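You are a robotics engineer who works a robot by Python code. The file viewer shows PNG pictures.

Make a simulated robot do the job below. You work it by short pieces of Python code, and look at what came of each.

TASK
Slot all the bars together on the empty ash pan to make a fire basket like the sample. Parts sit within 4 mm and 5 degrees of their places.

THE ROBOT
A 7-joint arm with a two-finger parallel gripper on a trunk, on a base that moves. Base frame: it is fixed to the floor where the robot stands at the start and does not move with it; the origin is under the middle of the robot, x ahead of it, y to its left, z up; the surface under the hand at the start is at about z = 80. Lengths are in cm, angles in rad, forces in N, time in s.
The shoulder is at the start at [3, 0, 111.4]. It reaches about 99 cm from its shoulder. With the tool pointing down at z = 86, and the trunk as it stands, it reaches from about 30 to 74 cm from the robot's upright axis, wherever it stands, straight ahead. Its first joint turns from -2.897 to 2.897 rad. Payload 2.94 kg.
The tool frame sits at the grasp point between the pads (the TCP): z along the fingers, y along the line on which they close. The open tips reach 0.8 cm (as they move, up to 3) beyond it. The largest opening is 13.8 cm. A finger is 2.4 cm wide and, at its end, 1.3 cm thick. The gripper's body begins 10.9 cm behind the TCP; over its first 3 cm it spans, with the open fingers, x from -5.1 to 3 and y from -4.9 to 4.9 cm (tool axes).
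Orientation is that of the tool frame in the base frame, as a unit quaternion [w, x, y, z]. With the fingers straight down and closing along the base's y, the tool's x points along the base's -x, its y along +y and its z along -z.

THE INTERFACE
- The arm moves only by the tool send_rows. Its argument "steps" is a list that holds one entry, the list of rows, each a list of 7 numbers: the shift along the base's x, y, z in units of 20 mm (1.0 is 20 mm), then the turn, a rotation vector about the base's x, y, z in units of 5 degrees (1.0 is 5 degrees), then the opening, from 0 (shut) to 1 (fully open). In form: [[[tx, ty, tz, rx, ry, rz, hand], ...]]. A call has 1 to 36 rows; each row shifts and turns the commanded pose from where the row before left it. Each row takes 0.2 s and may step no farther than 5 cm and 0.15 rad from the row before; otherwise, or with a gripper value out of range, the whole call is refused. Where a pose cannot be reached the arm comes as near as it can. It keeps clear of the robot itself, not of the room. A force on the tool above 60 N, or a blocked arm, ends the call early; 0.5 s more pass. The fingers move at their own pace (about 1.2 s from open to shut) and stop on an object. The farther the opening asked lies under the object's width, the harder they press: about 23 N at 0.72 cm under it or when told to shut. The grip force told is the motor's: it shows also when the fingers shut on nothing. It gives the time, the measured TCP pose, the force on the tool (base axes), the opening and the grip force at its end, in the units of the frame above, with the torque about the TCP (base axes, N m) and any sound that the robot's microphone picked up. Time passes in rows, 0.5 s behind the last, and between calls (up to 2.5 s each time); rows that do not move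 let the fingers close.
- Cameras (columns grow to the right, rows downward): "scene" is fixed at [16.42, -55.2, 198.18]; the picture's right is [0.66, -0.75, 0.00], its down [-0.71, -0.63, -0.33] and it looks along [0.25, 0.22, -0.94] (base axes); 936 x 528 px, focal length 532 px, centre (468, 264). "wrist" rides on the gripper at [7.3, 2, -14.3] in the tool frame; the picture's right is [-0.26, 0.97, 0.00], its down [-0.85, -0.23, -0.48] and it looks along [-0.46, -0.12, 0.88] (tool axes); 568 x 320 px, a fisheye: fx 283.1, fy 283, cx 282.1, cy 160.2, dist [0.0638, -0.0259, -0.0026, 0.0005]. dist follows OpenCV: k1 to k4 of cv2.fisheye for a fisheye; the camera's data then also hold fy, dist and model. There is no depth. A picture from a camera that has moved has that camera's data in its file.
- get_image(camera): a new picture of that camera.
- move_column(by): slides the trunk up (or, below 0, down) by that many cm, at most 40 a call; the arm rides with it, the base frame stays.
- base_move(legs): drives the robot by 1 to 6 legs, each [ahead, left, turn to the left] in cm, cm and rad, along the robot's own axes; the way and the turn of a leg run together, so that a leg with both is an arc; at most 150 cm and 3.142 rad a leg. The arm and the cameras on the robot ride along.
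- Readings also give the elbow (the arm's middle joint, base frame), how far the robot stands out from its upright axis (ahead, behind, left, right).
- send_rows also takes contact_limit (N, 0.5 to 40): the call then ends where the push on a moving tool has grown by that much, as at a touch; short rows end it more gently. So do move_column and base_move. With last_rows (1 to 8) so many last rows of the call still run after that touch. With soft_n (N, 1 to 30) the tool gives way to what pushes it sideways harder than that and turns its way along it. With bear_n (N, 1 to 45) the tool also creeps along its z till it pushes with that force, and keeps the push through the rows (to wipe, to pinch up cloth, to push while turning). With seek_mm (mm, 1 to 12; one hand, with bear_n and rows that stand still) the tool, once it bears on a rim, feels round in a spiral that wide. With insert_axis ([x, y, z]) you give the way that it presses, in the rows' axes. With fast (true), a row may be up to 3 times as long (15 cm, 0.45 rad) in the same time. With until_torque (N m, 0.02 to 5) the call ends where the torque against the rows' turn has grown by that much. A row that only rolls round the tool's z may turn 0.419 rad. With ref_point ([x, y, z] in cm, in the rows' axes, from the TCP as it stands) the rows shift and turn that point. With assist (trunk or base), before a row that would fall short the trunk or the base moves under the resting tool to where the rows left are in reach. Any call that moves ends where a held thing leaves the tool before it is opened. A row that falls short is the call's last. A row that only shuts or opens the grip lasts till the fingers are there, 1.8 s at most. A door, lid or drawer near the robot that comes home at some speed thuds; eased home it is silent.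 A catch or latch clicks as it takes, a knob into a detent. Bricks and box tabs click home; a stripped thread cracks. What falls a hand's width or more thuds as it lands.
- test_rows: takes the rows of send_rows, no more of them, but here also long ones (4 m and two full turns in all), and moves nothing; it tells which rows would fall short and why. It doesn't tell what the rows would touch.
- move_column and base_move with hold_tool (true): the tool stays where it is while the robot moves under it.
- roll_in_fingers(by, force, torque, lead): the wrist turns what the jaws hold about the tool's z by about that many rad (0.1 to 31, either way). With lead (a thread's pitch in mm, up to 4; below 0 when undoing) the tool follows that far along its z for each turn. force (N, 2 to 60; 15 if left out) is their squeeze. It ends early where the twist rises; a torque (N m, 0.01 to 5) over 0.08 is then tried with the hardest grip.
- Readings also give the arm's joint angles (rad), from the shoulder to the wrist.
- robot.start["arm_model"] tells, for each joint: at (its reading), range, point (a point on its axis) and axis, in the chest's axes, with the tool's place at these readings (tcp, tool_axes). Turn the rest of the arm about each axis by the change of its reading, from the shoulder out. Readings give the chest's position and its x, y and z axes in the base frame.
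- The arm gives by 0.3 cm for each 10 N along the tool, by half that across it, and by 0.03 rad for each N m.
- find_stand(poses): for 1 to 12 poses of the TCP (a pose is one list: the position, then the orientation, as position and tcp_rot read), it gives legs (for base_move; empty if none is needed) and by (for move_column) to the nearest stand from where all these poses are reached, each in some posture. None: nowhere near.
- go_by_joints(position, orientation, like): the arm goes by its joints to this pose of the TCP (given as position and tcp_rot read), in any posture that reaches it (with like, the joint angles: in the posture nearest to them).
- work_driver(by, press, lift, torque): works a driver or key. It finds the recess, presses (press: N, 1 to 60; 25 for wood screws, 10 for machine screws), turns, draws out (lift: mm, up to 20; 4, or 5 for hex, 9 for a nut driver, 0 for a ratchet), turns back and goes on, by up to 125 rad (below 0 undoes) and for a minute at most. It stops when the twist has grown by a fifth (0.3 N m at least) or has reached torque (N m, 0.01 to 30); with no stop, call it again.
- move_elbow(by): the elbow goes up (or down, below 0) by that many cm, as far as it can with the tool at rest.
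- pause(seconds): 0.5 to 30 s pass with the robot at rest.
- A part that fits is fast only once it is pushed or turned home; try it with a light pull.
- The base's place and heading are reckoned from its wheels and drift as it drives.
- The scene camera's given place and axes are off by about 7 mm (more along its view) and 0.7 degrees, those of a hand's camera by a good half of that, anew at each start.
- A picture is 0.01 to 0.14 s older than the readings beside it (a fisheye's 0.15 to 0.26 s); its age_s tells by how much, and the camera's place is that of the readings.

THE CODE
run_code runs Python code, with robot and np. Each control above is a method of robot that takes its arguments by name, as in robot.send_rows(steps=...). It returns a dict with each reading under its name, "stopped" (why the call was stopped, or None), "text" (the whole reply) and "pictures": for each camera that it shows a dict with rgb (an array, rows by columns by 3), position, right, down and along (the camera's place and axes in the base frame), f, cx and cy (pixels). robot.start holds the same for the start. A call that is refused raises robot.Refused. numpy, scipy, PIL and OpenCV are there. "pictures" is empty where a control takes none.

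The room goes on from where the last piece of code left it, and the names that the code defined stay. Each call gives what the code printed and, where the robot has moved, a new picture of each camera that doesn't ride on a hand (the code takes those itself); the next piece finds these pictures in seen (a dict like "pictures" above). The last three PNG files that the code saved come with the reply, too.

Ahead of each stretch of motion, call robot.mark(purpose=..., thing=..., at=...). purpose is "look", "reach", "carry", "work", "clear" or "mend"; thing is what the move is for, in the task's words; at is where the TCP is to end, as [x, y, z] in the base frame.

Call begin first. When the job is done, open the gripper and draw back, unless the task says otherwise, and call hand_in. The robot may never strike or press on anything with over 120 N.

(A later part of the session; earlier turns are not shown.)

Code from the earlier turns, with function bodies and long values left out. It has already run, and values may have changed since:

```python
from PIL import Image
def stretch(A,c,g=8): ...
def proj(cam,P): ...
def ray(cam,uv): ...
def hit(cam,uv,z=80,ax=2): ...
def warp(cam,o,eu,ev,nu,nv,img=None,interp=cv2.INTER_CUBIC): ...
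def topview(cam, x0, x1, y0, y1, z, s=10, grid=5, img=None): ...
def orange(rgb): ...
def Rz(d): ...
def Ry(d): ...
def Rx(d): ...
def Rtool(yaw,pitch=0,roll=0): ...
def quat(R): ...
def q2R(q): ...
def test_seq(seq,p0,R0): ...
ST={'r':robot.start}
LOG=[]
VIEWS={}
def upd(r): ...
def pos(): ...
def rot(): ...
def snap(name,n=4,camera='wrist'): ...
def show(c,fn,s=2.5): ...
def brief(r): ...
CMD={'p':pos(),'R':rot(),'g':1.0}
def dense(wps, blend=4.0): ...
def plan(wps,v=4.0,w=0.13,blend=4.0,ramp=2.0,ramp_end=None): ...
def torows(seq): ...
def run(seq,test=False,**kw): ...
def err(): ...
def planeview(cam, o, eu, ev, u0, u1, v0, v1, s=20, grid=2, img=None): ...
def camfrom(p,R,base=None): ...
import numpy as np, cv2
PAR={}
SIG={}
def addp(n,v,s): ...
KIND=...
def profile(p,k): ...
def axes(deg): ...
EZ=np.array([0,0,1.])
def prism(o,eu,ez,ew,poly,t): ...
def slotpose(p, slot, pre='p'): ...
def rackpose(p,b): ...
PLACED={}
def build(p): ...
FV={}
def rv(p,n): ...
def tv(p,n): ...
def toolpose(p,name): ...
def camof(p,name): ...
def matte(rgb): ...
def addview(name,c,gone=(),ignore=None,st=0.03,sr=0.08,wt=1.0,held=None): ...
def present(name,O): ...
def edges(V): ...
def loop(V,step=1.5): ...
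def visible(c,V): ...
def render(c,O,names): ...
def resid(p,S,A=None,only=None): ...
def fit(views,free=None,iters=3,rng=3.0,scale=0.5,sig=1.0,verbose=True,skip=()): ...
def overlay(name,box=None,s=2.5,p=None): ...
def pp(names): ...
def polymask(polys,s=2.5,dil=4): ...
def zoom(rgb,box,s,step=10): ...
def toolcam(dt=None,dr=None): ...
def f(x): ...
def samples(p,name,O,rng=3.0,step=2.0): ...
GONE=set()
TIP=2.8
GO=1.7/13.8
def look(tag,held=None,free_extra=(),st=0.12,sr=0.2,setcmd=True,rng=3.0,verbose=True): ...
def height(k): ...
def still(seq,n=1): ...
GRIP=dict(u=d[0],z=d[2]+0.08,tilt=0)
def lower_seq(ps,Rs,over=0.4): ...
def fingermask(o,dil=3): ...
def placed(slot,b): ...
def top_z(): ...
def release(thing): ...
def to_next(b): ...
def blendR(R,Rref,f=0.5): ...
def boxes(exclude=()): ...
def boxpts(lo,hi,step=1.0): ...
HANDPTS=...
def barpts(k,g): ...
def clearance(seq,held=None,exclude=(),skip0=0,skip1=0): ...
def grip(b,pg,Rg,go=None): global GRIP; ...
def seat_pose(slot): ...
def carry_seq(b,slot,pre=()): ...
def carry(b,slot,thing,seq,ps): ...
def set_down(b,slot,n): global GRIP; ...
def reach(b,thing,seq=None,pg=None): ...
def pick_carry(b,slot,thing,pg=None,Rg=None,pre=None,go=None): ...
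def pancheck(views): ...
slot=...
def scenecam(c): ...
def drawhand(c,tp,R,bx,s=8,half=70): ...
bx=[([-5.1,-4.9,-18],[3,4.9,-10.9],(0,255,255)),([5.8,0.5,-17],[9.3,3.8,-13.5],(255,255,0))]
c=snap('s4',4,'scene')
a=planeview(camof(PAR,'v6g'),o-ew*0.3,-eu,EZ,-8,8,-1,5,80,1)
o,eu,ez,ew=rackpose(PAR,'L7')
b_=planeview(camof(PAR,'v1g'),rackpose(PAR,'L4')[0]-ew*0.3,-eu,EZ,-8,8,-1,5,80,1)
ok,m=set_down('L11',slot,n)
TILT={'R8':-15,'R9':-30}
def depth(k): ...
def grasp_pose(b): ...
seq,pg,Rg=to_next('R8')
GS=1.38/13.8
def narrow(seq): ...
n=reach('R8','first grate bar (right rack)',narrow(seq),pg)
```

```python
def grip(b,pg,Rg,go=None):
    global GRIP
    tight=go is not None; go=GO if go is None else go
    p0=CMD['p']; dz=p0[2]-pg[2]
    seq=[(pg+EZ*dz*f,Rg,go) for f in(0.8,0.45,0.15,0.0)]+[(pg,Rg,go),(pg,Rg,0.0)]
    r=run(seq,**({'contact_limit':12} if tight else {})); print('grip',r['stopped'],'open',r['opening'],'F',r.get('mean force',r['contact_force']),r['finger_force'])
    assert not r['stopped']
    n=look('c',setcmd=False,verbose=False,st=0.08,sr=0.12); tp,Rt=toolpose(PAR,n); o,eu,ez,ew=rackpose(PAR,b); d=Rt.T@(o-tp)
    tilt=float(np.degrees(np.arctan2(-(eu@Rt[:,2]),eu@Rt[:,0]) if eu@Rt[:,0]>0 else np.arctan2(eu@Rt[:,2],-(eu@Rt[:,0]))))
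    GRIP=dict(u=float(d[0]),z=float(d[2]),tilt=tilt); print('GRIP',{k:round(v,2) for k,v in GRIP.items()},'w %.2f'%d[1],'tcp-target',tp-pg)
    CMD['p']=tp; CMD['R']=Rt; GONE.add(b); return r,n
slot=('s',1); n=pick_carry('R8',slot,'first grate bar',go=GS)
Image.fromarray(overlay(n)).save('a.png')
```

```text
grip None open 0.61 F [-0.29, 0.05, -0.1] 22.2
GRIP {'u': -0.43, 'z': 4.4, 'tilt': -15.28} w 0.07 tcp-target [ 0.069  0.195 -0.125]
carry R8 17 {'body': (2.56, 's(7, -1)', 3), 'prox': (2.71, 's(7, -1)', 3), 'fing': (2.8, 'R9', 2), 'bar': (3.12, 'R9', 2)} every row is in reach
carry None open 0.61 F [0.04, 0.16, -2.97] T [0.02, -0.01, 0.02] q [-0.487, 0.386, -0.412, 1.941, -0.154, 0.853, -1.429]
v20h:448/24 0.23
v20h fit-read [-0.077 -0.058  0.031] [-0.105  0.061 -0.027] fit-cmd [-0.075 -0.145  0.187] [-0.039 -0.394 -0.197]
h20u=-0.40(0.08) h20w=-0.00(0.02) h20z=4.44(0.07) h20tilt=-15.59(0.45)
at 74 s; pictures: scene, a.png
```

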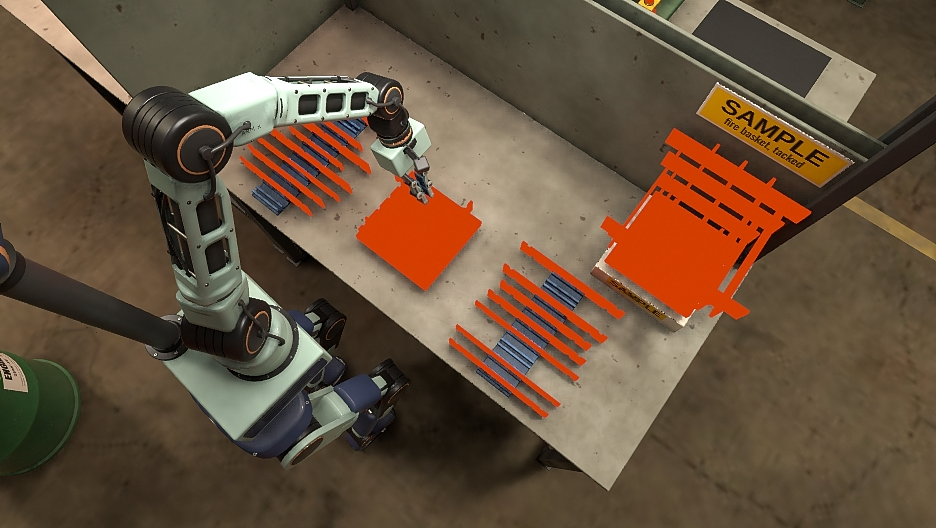

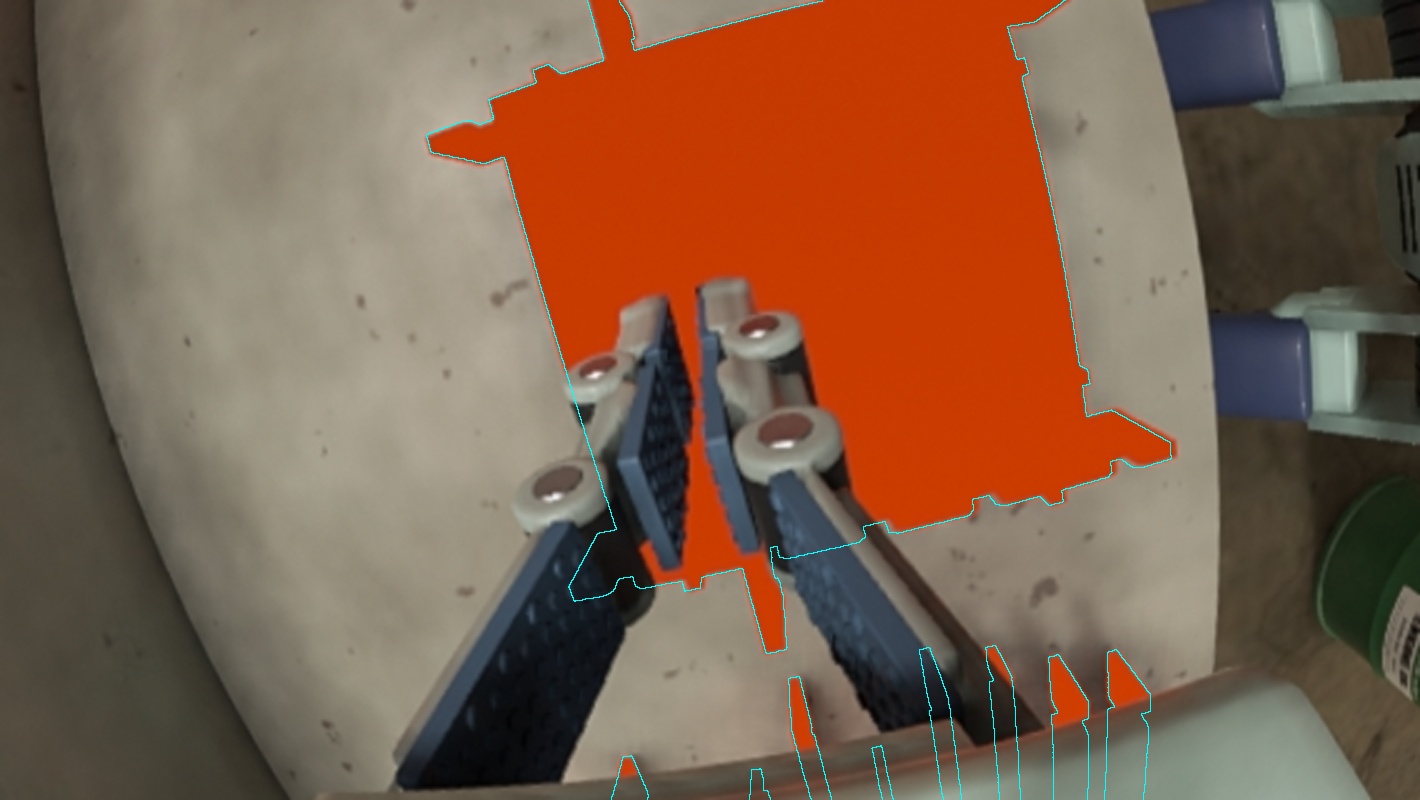

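```python
def finish(b,slot,n,thing):
    ok,m=set_down(b,slot,n)
    assert ok, 'not seated'
    placed(slot,b); r=release(thing); print('released',r['opening'],r['contact_force'])
def fetch(b,slot,thing,tight=False,pre=None):
    seq,pg,Rg=to_next(b)
    n=reach(b,thing+(' (left rack)' if b[0]=='L' else ' (right rack)'),narrow(seq) if tight else seq,pg)
    assert np.abs((pg-CMD['p'])[:2]).max()<0.6
    return pick_carry(b,slot,thing,go=GS if tight else None,pre=pre)
finish('R8',slot,n,'first grate bar')
slot=('s',0); n=fetch('L8',slot,'second grate bar',True)
Image.fromarray(overlay(n)).save('a.png')
```

```text
down: stopped in row 11: the force on the tool read-seat [ 0.076  0.099 -0.051] fit-seat [ 0.109  0.053 -0.055] F [0.4, -1.1, 1.2] T [-0.02, 0.01, -0.01] open 0.61 []
released 1.67 [-0.4, 0.7, 0.8]
reach L8 13 {'fing': (2.21, "p('s', 1)", 0)} every row is in reach
None q [-0.723, 0.799, -0.159, 1.412, 0.141, 0.946, -1.107]
v22g:970/247 0.14
v22g fit-read [-0.013 -0.056 -0.043] [-0.142  0.201 -0.014] fit-cmd [ 0.198  0.093 -0.05 ] [-0.166  0.27  -0.154]
grip None open 0.61 F [0.14, 0.21, -0.23] 22.2
GRIP {'u': -0.09, 'z': 4.6, 'tilt': 0.18} w -0.04 tcp-target [-0.047 -0.109  0.177]
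carry L8 17 {'fing': (3.31, 'L7', 2), 'bar': (2.65, "p('s', 1)", 10)} every row is in reach
carry None open 0.61 F [-0.17, -0.13, -2.85] T [0.01, 0.01, -0.04] q [-0.248, 0.284, -0.33, 2.04, 0.126, 0.836, -1.789]
v24h:514/17 0.18
v24h fit-read [-0.018 -0.088 -0.067] [-0.017  0.188 -0.016] fit-cmd [ 0.089  0.109 -0.206] [-0.056  0.115 -0.137]
h24u=-0.09(0.08) h24w=0.00(0.02) h24z=4.61(0.08) h24tilt=0.19(0.47)
at 87 s; pictures: scene, a.png
```

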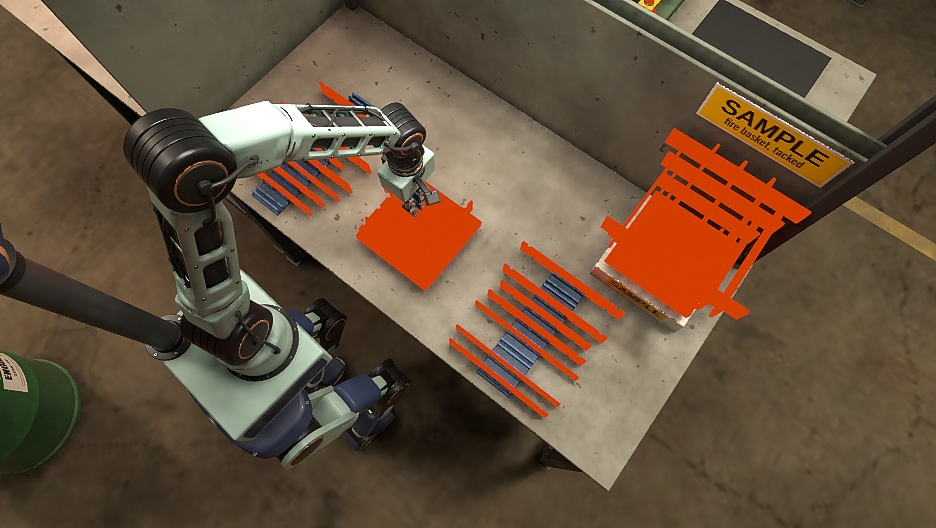

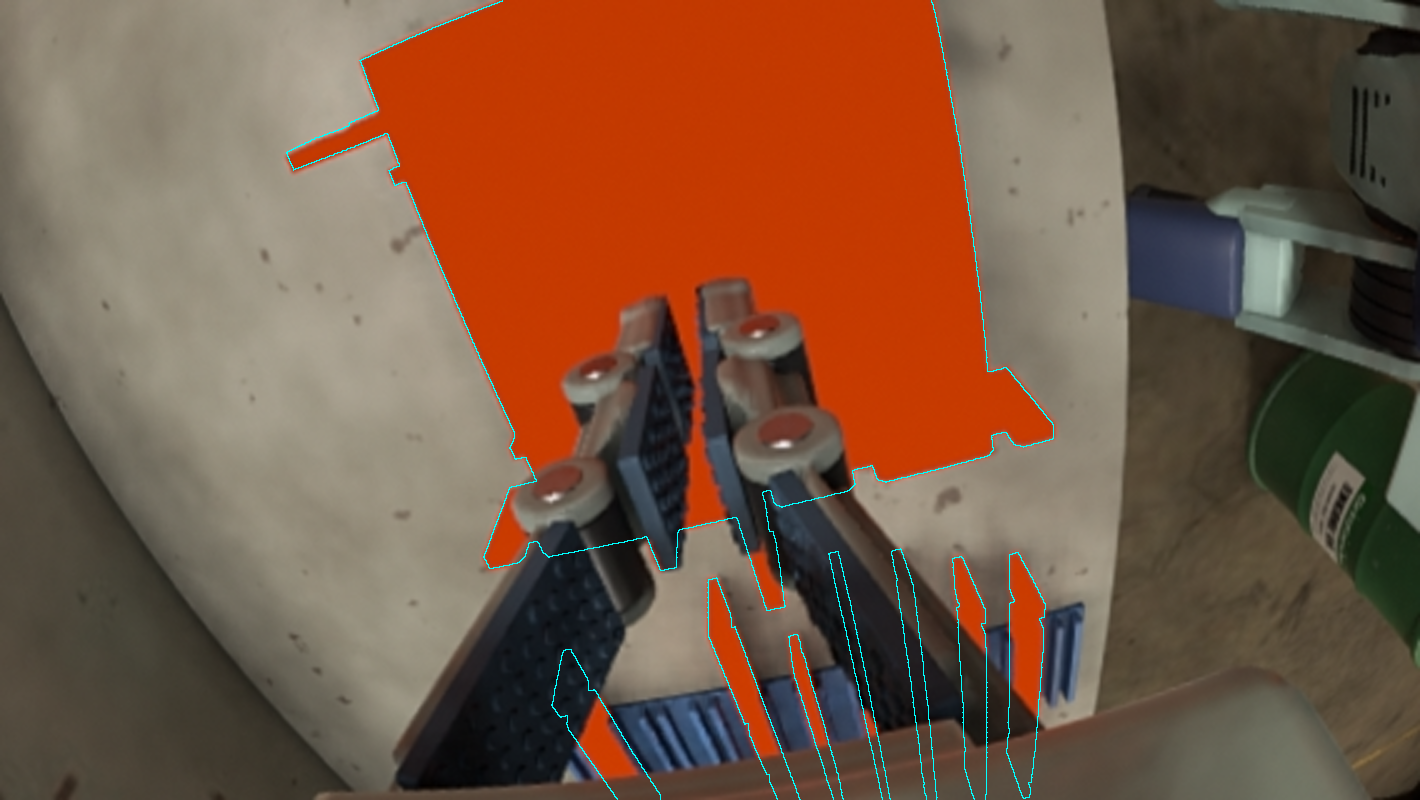

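```python
finish('L8',slot,n,'second grate bar')
slot=('s',-1); n=fetch('L6',slot,'third grate bar',True)
Image.fromarray(overlay(n)).save('a.png')
```

```text
down: stopped in row 12: the force on the tool read-seat [ 0.009  0.058 -0.102] fit-seat [-0.038 -0.059 -0.044] F [0.4, 1.0, -2.1] T [-0.01, -0.01, -0.02] open 0.61 []
released 1.69 [0.8, 0.0, 1.0]
reach L6 13 {'fing': (2.33, 'L7', 10)} every row is in reach
None q [-0.77, 0.651, -0.101, 1.691, 0.091, 0.799, -1.016]
v26g:1061/218 0.19
v26g fit-read [ 0.123 -0.073  0.031] [-0.008 -0.048 -0.025] fit-cmd [-0.017 -0.028 -0.04 ] [ 0.322 -0.058  0.11 ]
grip None open 0.59 F [0.5, -0.01, -0.16] 22.5
GRIP {'u': -0.14, 'z': 4.41, 'tilt': 0.26} w -0.04 tcp-target [-0.041 -0.165 -0.013]
carry L6 17 {'fing': (3.06, 'L5', 2), 'bar': (2.77, "p('s', 0)", 8)} every row is in reach
carry None open 0.59 F [-0.29, -0.17, -2.63] T [-0.02, -0.02, 0.01] q [-0.304, 0.199, -0.386, 2.161, 0.099, 0.798, -1.778]
v28h:493/5 0.20
v28h fit-read [-0.079 -0.055  0.047] [ 0.049  0.135 -0.006] fit-cmd [0.015 0.016 0.112] [-0.344  0.061 -0.328]
h28u=-0.14(0.10) h28w=0.02(0.02) h28z=4.43(0.11) h28tilt=0.29(0.49)
at 100 s; pictures: scene, a.png
```

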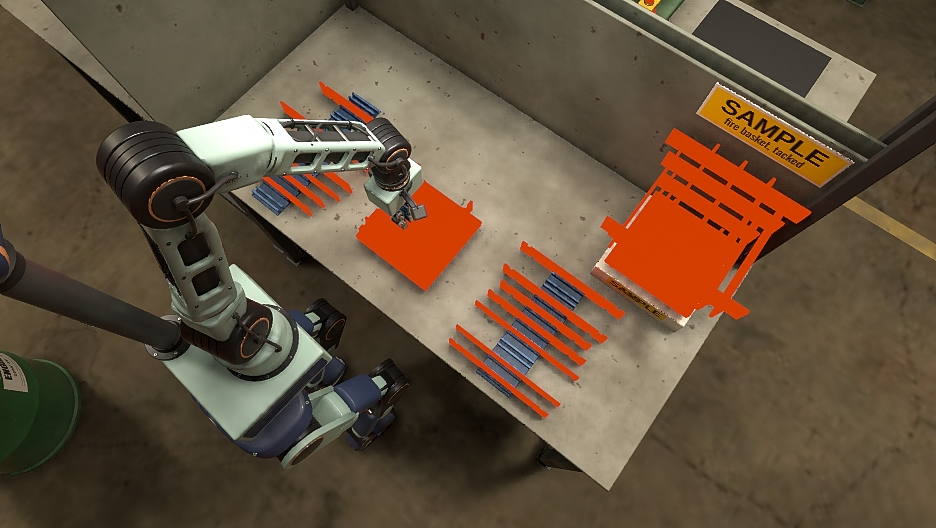

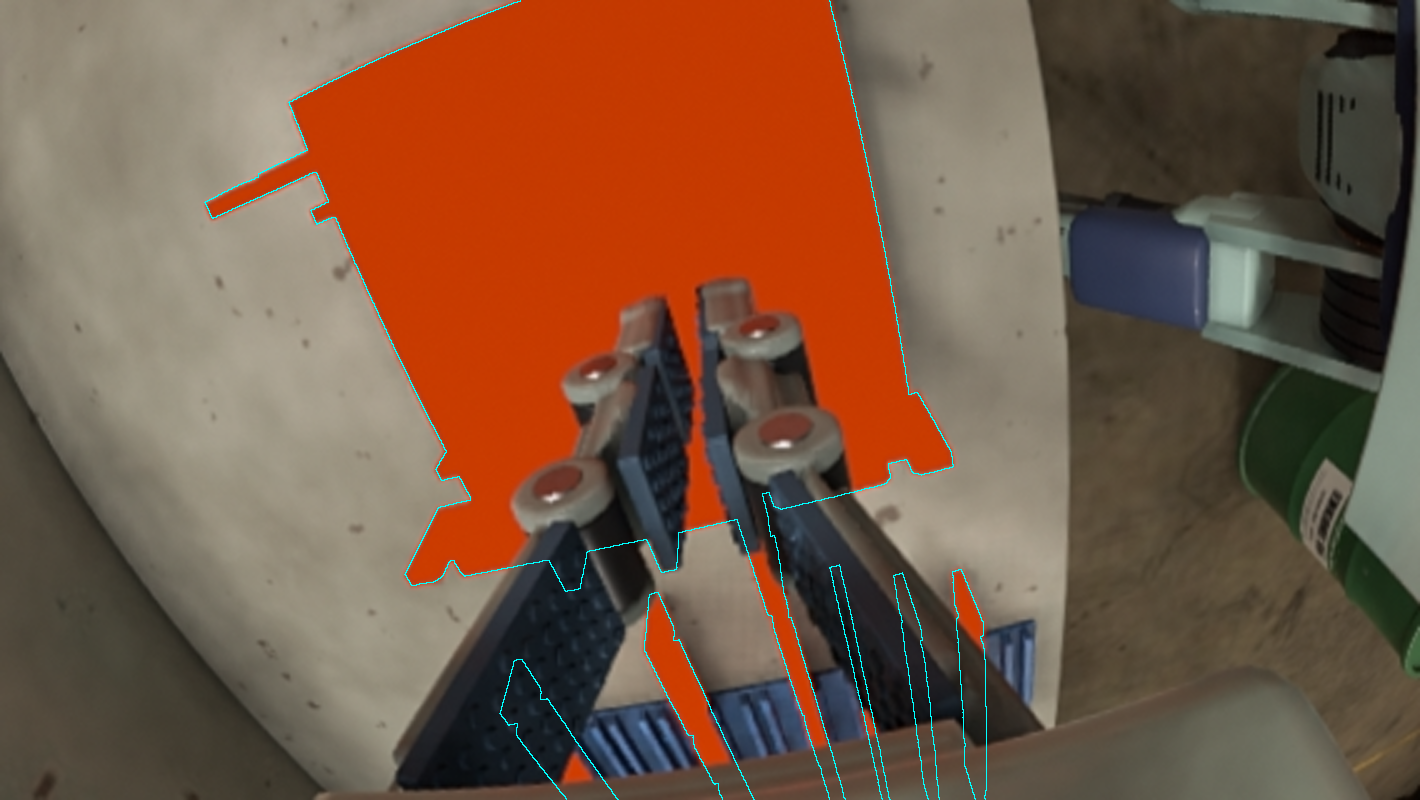

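```python
finish('L6',slot,n,'third grate bar')
slot=(3,-1); n=fetch('L2',slot,'near bar of the third tier')
Image.fromarray(overlay(n)).save('a.png')
```

```text
down: stopped in row 12: the force on the tool read-seat [ 0.022  0.181 -0.066] fit-seat [ 0.056  0.063 -0.07 ] F [0.3, 0.2, -2.6] T [-0.02, 0.0, 0.03] open 0.59 []
released 1.68 [-1.0, 1.1, -0.7]
reach L2 14 {'fing': (2.01, 'L2', 11)} every row is in reach
None q [-0.922, 0.443, -0.031, 2.073, 0.012, 0.627, -0.759]
v30g:1047/200 0.15
v30g fit-read [ 0.137 -0.106 -0.044] [-0.162  0.025  0.034] fit-cmd [ 0.101  0.023 -0.065] [-0.399 -0.151  0.255]
grip None open 0.6 F [-0.06, 0.03, 0.02] 22.7
GRIP {'u': 0.1, 'z': 5.04, 'tilt': 0.1} w -0.04 tcp-target [-0.034  0.088  0.035]
carry L2 17 {'fing': (3.67, 'L3', 2), 'bar': (3.21, 'L3', 2)} every row is in reach
carry None open 0.6 F [-0.12, -0.07, -4.85] T [0.02, 0.0, -0.03] q [-0.33, 0.066, -0.408, 2.306, 0.04, 0.777, -1.744]
v32h:525/21 0.20
v32h fit-read [ 0.07  -0.036 -0.017] [0.076 0.008 0.11 ] fit-cmd [-0.045 -0.09  -0.085] [ 0.091  0.039 -0.045]
h32u=0.10(0.10) h32w=0.01(0.02) h32z=5.07(0.12) h32tilt=0.14(0.50)
at 113 s; pictures: scene, a.png
```

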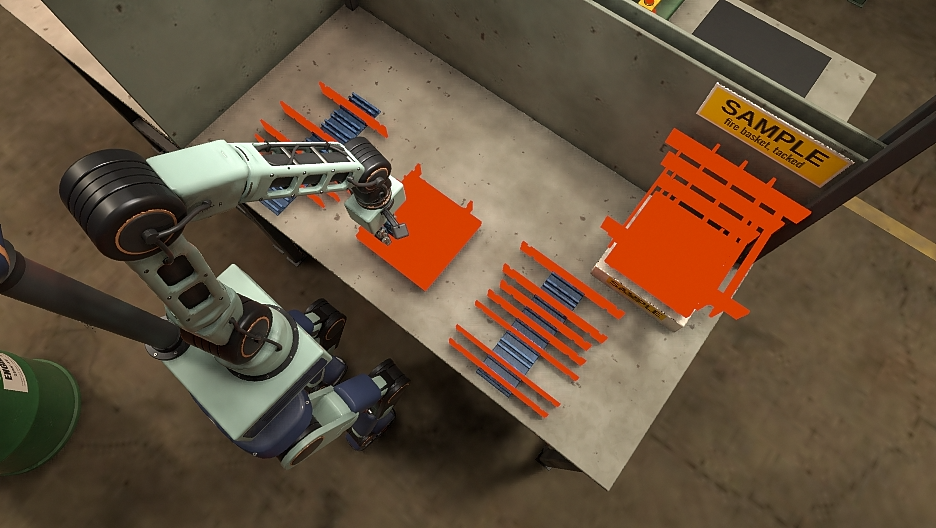

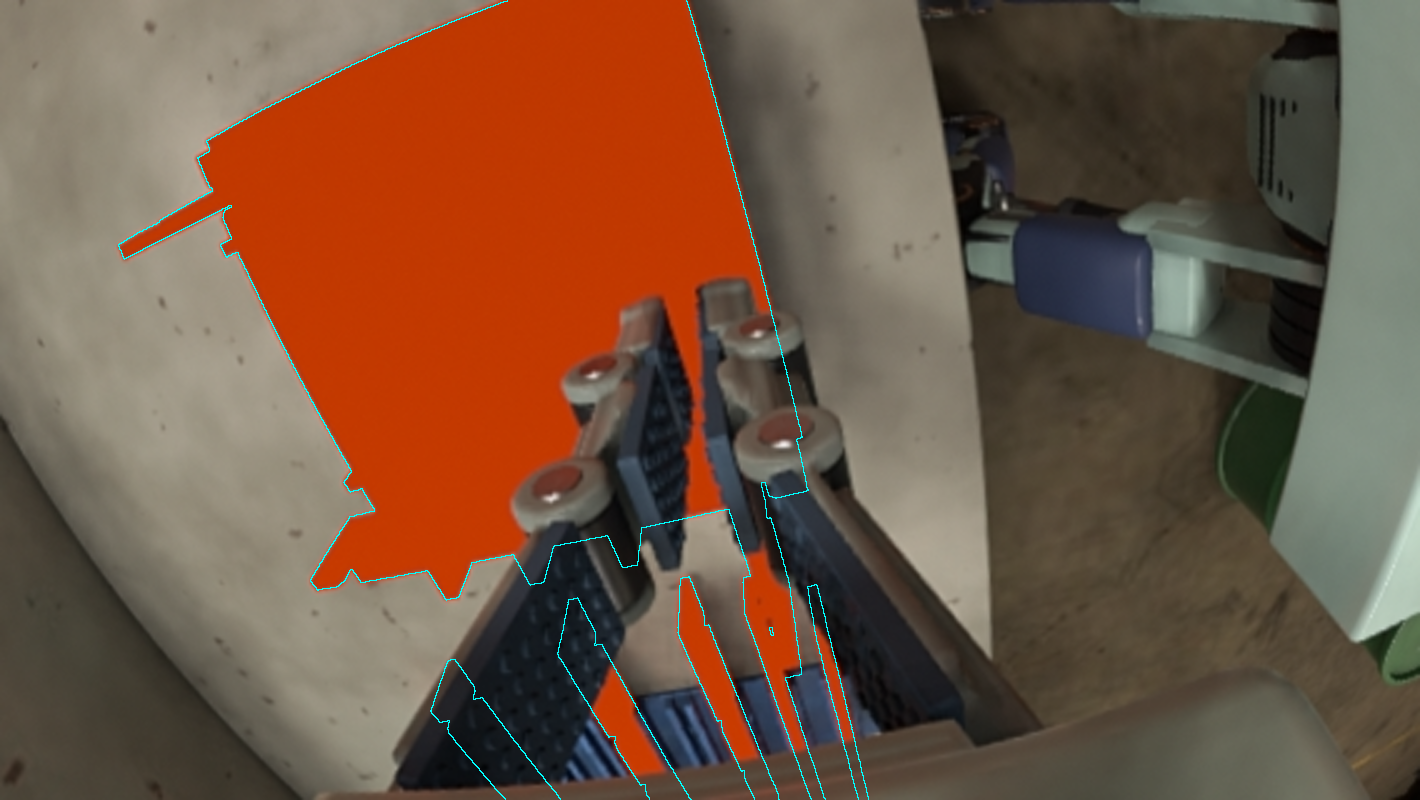

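```python
finish('L2',slot,n,'near bar of the third tier')
slot=(3,1); n=fetch('L10',slot,'far bar of the third tier')
Image.fromarray(overlay(n)).save('a.png')
```

```text
down: stopped in row 10: the force on the tool read-seat [0.057 0.189 0.304] fit-seat [0.085 0.034 0.366] F [-0.9, 0.3, -3.0] T [0.1, 0.0, 0.0] open 0.6 []
Traceback (most recent call last):
  File "code42", line 2, in <module>
    finish('L2',slot,n,'near bar of the third tier')
    ~~~~~~^^^^^^^^^^^^^^^^^^^^^^^^^^^^^^^^^^^^^^^^^^
  File "code39", line 4, in finish
    assert ok, 'not seated'
           ^^
AssertionError: not seated
at 115 s; pictures: scene
```

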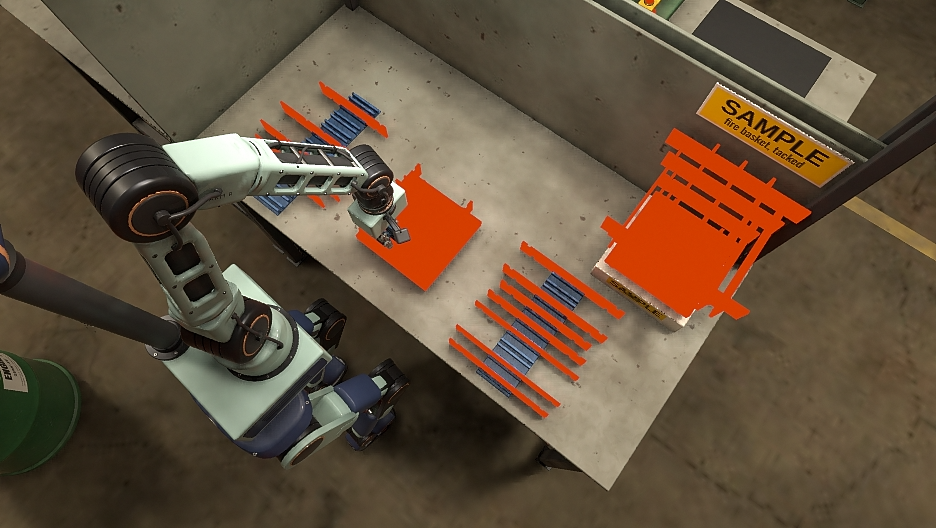

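```python
print([k for k in FV][-8:]); m=[k for k in FV][-1]
for k in PAR:
    if k.startswith('p_'): SIG[k]={'u':.1,'w':.1,'z':.3,'t':1.0}[k[-1]]
def placedpars(): return [k for k in PAR if k.startswith('p_')]
def vpars(vs): return [v+'_'+a+b for v in vs for a in 'tr' for b in 'xyz' if v+'_'+a+b in PAR]+[FV[v]['held']+a for v in vs if FV[v]['held'] for a in('u','w','z','tilt')]
vs=[k for k in FV][-10:]; vs=[v for v in vs if v[-1] in 'hp']; print(vs)
hn=FV[m]['held']; SIG[hn+'tilt']=2; SIG[hn+'z']=.3
fit(vs,placedpars()+vpars(vs),iters=3,rng=2.5,scale=0.4)
for s in PLACED: pp(['p_%s_%d'%s+a for a in('u','w','z','tilt')])
pp([hn+a for a in('u','w','z','tilt')]); ps,Rs=seat_pose(slot); print(toolpose(PAR,m)[0]-ps)
Image.fromarray(overlay(m)).save('a.png')
Image.fromarray(np.hstack([overlay(m,(270,190,350,300),8),cv2.resize(VIEWS[m]['rgb'][190:300,270:350],None,fx=8,fy=8,interpolation=cv2.INTER_CUBIC)])).save('b.png')
print(LOG[-1]['text'])
```

```text
['v26g', 'v27c', 'v28h', 'v29p', 'v30g', 'v31c', 'v32h', 'v33p']
['v24h', 'v25p', 'v28h', 'v29p', 'v32h', 'v33p']
v24h:514/13 0.13 v25p:534/6 0.15 v28h:500/4 0.14 v29p:548/7 0.13 v32h:530/8 0.12 v33p:545/8 0.12
p_1_-1u=0.04(-1.00) p_1_-1w=0.01(-1.00) p_1_-1z=-0.00(-1.00) p_1_-1tilt=-0.03(-1.00)
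p_1_1u=-0.01(0.03) p_1_1w=-0.00(0.07) p_1_1z=-0.02(0.09) p_1_1tilt=-0.68(0.14)
p_2_1u=-0.03(0.01) p_2_1w=0.03(0.01) p_2_1z=-0.03(0.02) p_2_1tilt=0.40(0.09)
p_2_-1u=0.08(0.07) p_2_-1w=0.07(0.01) p_2_-1z=-0.05(0.13) p_2_-1tilt=-0.43(0.82)
p_s_1u=0.02(0.06) p_s_1w=0.02(0.04) p_s_1z=-0.01(0.12) p_s_1tilt=-0.11(0.85)
p_s_0u=0.01(0.09) p_s_0w=-0.05(0.04) p_s_0z=-0.07(0.14) p_s_0tilt=-0.15(0.94)
p_s_-1u=0.00(-1.00) p_s_-1w=0.00(-1.00) p_s_-1z=0.00(-1.00) p_s_-1tilt=0.00(-1.00)
h33u=0.12(0.10) h33w=0.01(0.02) h33z=5.31(0.19) h33tilt=0.85(1.43)
[0.077 0.068 0.353]
time_s: 115.5
position: [37.53, -14.16, 94.82]
tcp_rot: [-0.001, 0.731, -0.682, -0.001]
contact_force: [-0.9, 0.3, -3.0]
torque: [0.1, 0.0, 0.0]
opening: 0.6
finger_force: 22.8
joint angles: [-0.391, 0.134, -0.478, 2.328, 0.099, 0.698, -1.799]
elbow: [12.77, -10.81, 146.66]
joints allow a turn about the tool's z of: [5.76, -1.222]
trunk travel left (down, up): [-33.5, 11.8]
robot x, y, heading: [2.1, -12.28, -0.0]
stands out: [40.5, 28.3, 28.3, 28.3]
chest position: [2.0, -12.26, 111.46]
chest axes: [[1.0, 0.002, -0.0001], [-0.002, 1.0, 0.0], [0.0001, 0.0, 1.0]]
stopped in row 10: the force on the tool changed by as much as was asked; the commanded pose now lies on the row's line, as far along as the tool got
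at 115 s; pictures: a.png, b.png
```

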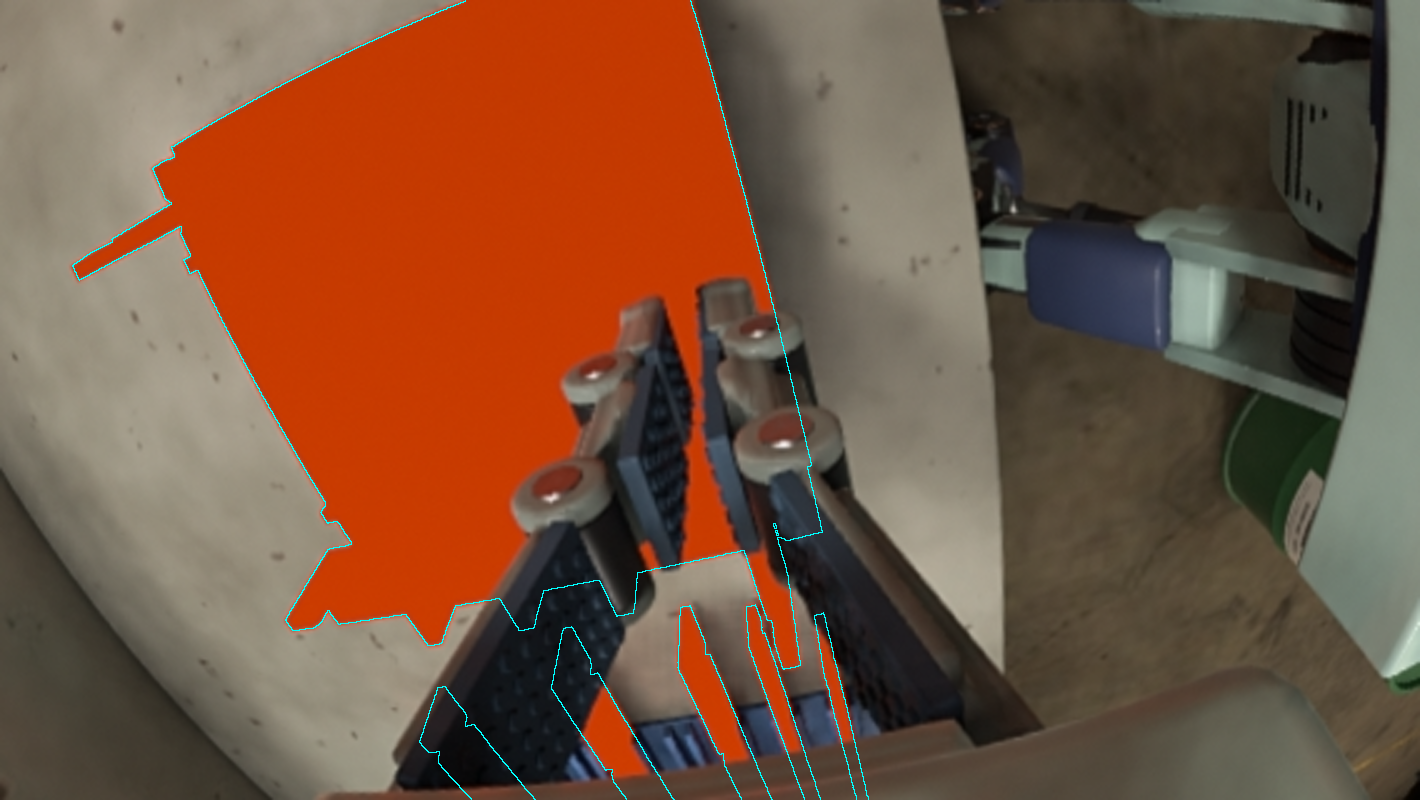

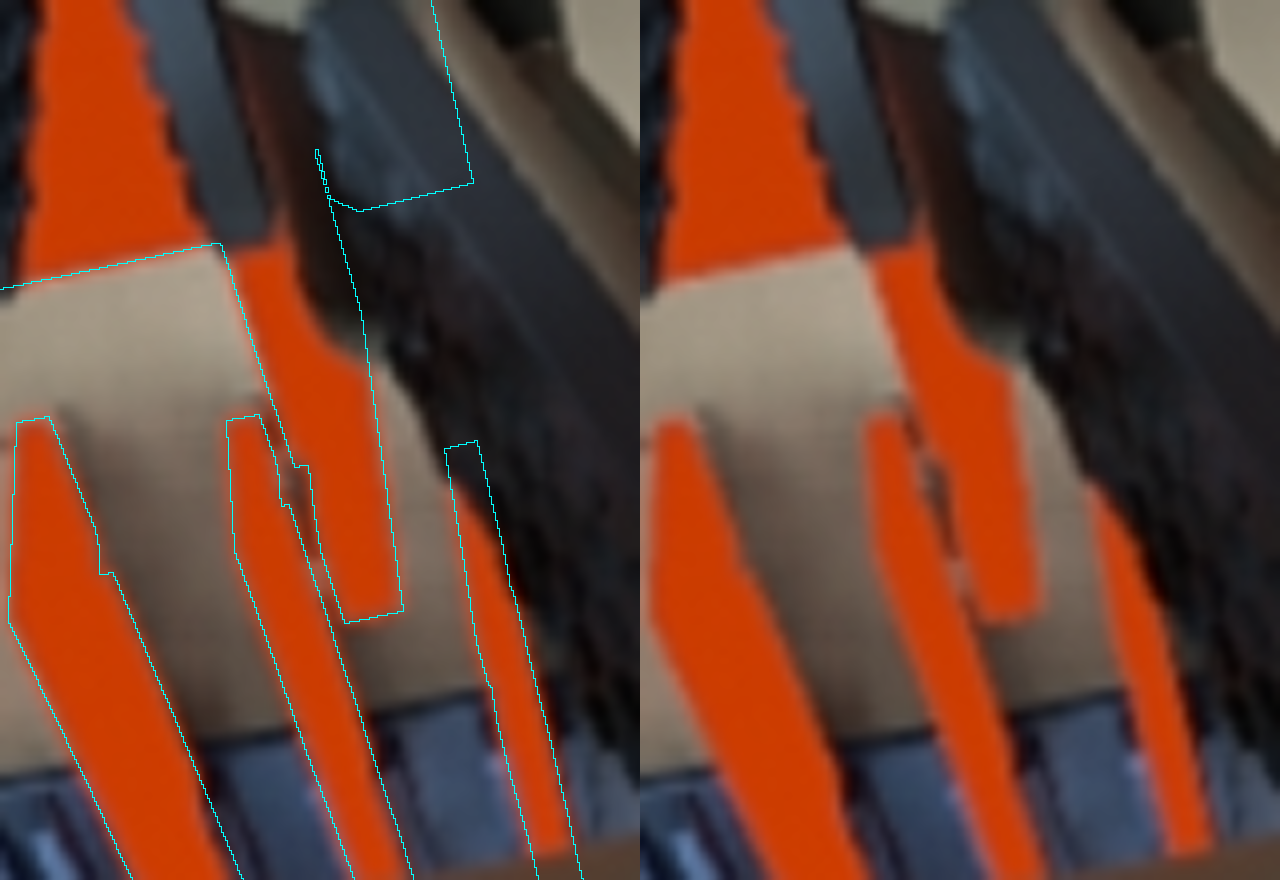

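```python
GRIP=dict(u=0.1,z=5.04,tilt=0.1); ps,Rs=seat_pose(slot)
cur=toolpose(PAR,m)[0]; CMD['p']=np.array([CMD['p'][0]+0.06,CMD['p'][1]+0.04,cur[2]])
robot.mark(purpose='work',thing='near bar of the third tier',at=[float(x) for x in ps])
r=run(still([(ps+EZ*z,Rs,0.0) for z in(0.2,0.05,-0.1,-0.25,-0.4,-0.55)],2),contact_limit=12); print(r['text'])
if r['stopped']: CMD['p']=np.r_[ps[:2],pos()[2]]; CMD['R']=Rs
m=look('p',held='L2',setcmd=False,st=0.08,sr=0.12); print('read-seat',pos()-ps,'fit-seat',toolpose(PAR,m)[0]-ps)
Image.fromarray(np.hstack([overlay(m,(270,190,350,300),8),cv2.resize(VIEWS[m]['rgb'][190:300,270:350],None,fx=8,fy=8,interpolation=cv2.INTER_CUBIC)])).save('b.png')
```

```text
time_s: 116.8
position: [37.5, -14.16, 94.82]
tcp_rot: [0.001, 0.73, -0.684, -0.002]
contact_force: [0.8, -1.0, -2.2]
torque: [0.02, -0.02, 0.03]
opening: 0.6
finger_force: 22.6
joint angles: [-0.389, 0.133, -0.476, 2.33, 0.098, 0.698, -1.796]
elbow: [12.77, -10.81, 146.66]
joints allow a turn about the tool's z of: [5.76, -1.222]
trunk travel left (down, up): [-33.5, 11.8]
robot x, y, heading: [2.1, -12.28, -0.0]
stands out: [40.5, 28.3, 28.3, 28.3]
chest position: [2.0, -12.26, 111.45]
chest axes: [[1.0, 0.002, -0.0002], [-0.002, 1.0, 0.0], [0.0002, 0.0, 1.0]]
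stopped in row 4: the force on the tool changed by as much as was asked; the commanded pose now lies on the row's line, as far along as the tool got
v34p:533/18 0.12
v34p fit-read [-0.004 -0.048  0.008] [ 0.019 -0.021  0.124] fit-cmd [0.059 0.07  0.07 ] [ 0.005  0.087 -0.122]
h34u=0.12(0.10) h34w=0.03(0.02) h34z=5.12(0.11) h34tilt=0.23(0.49)
read-seat [0.027 0.19  0.332] fit-seat [0.059 0.07  0.401]
at 117 s; pictures: scene, b.png
```

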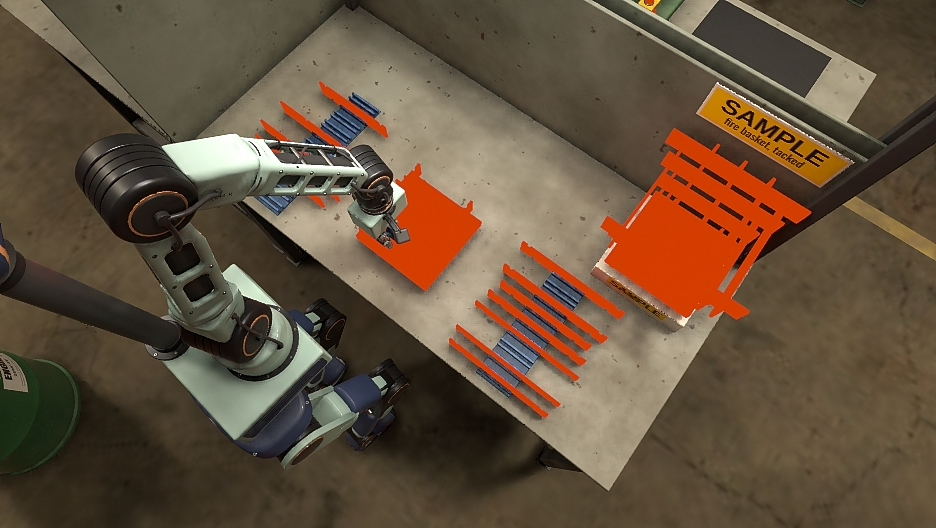

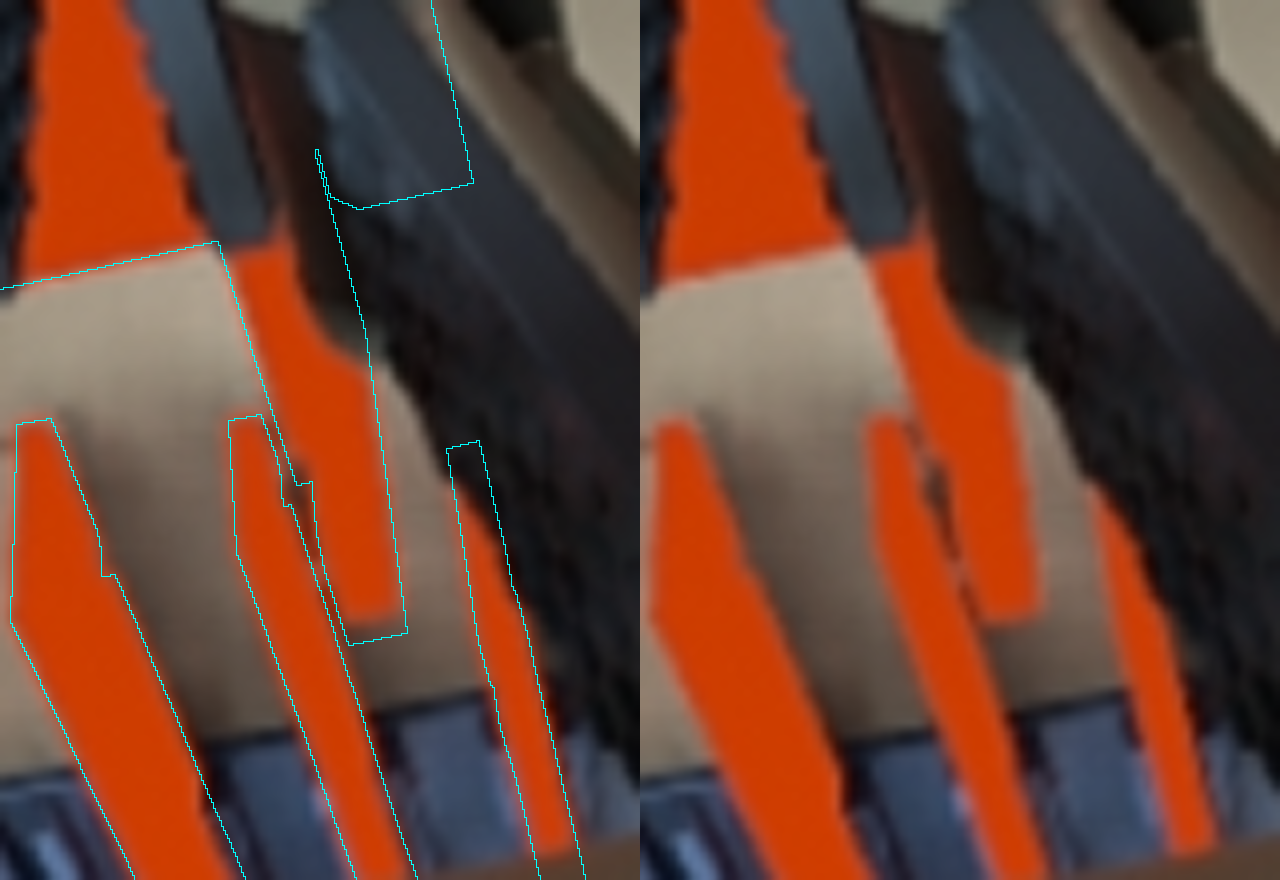

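```python
def placed(slot,b):
    PLACED[slot]=b; n='p_%s_%d'%slot
    addp(n+'u',0,.1); addp(n+'w',0,.1); addp(n+'z',0,.3); addp(n+'tilt',0,1.0)
placed(slot,'L2'); r=release('near bar of the third tier'); brief(r)
m=look('r',setcmd=False,free_extra=['p_3_-1'+a for a in('u','w','z','tilt')])
Image.fromarray(overlay(m)).save('a.png')
# did the bar sit lower already in the hover picture?
Image.fromarray(np.hstack([overlay('v32h',(270,190,350,300),8),overlay('v31c',(270,190,350,300),8)])).save('b.png')
```

```text
{'stopped': None, 'time_s': 118.3, 'position': [37.54, -14.01, 98.8], 'tcp_rot': [-0.001, 0.73, -0.683, 0.0], 'contact_force': [0.0, -0.2, -0.2], 'torque': [0.01, -0.02, -0.01], 'opening': 1.68, 'finger_force': 0.0}
v35r:582/12 0.15
v35r fit-read [-0.037 -0.128  0.022] [ 0.005 -0.013  0.002] fit-cmd [-0.008  0.149  0.037] [ 0.014 -0.132 -0.205]
p_3_-1u=0.00(0.09) p_3_-1w=0.05(0.03) p_3_-1z=0.06(0.15) p_3_-1tilt=0.23(0.93)
at 118 s; pictures: scene, a.png, b.png
```

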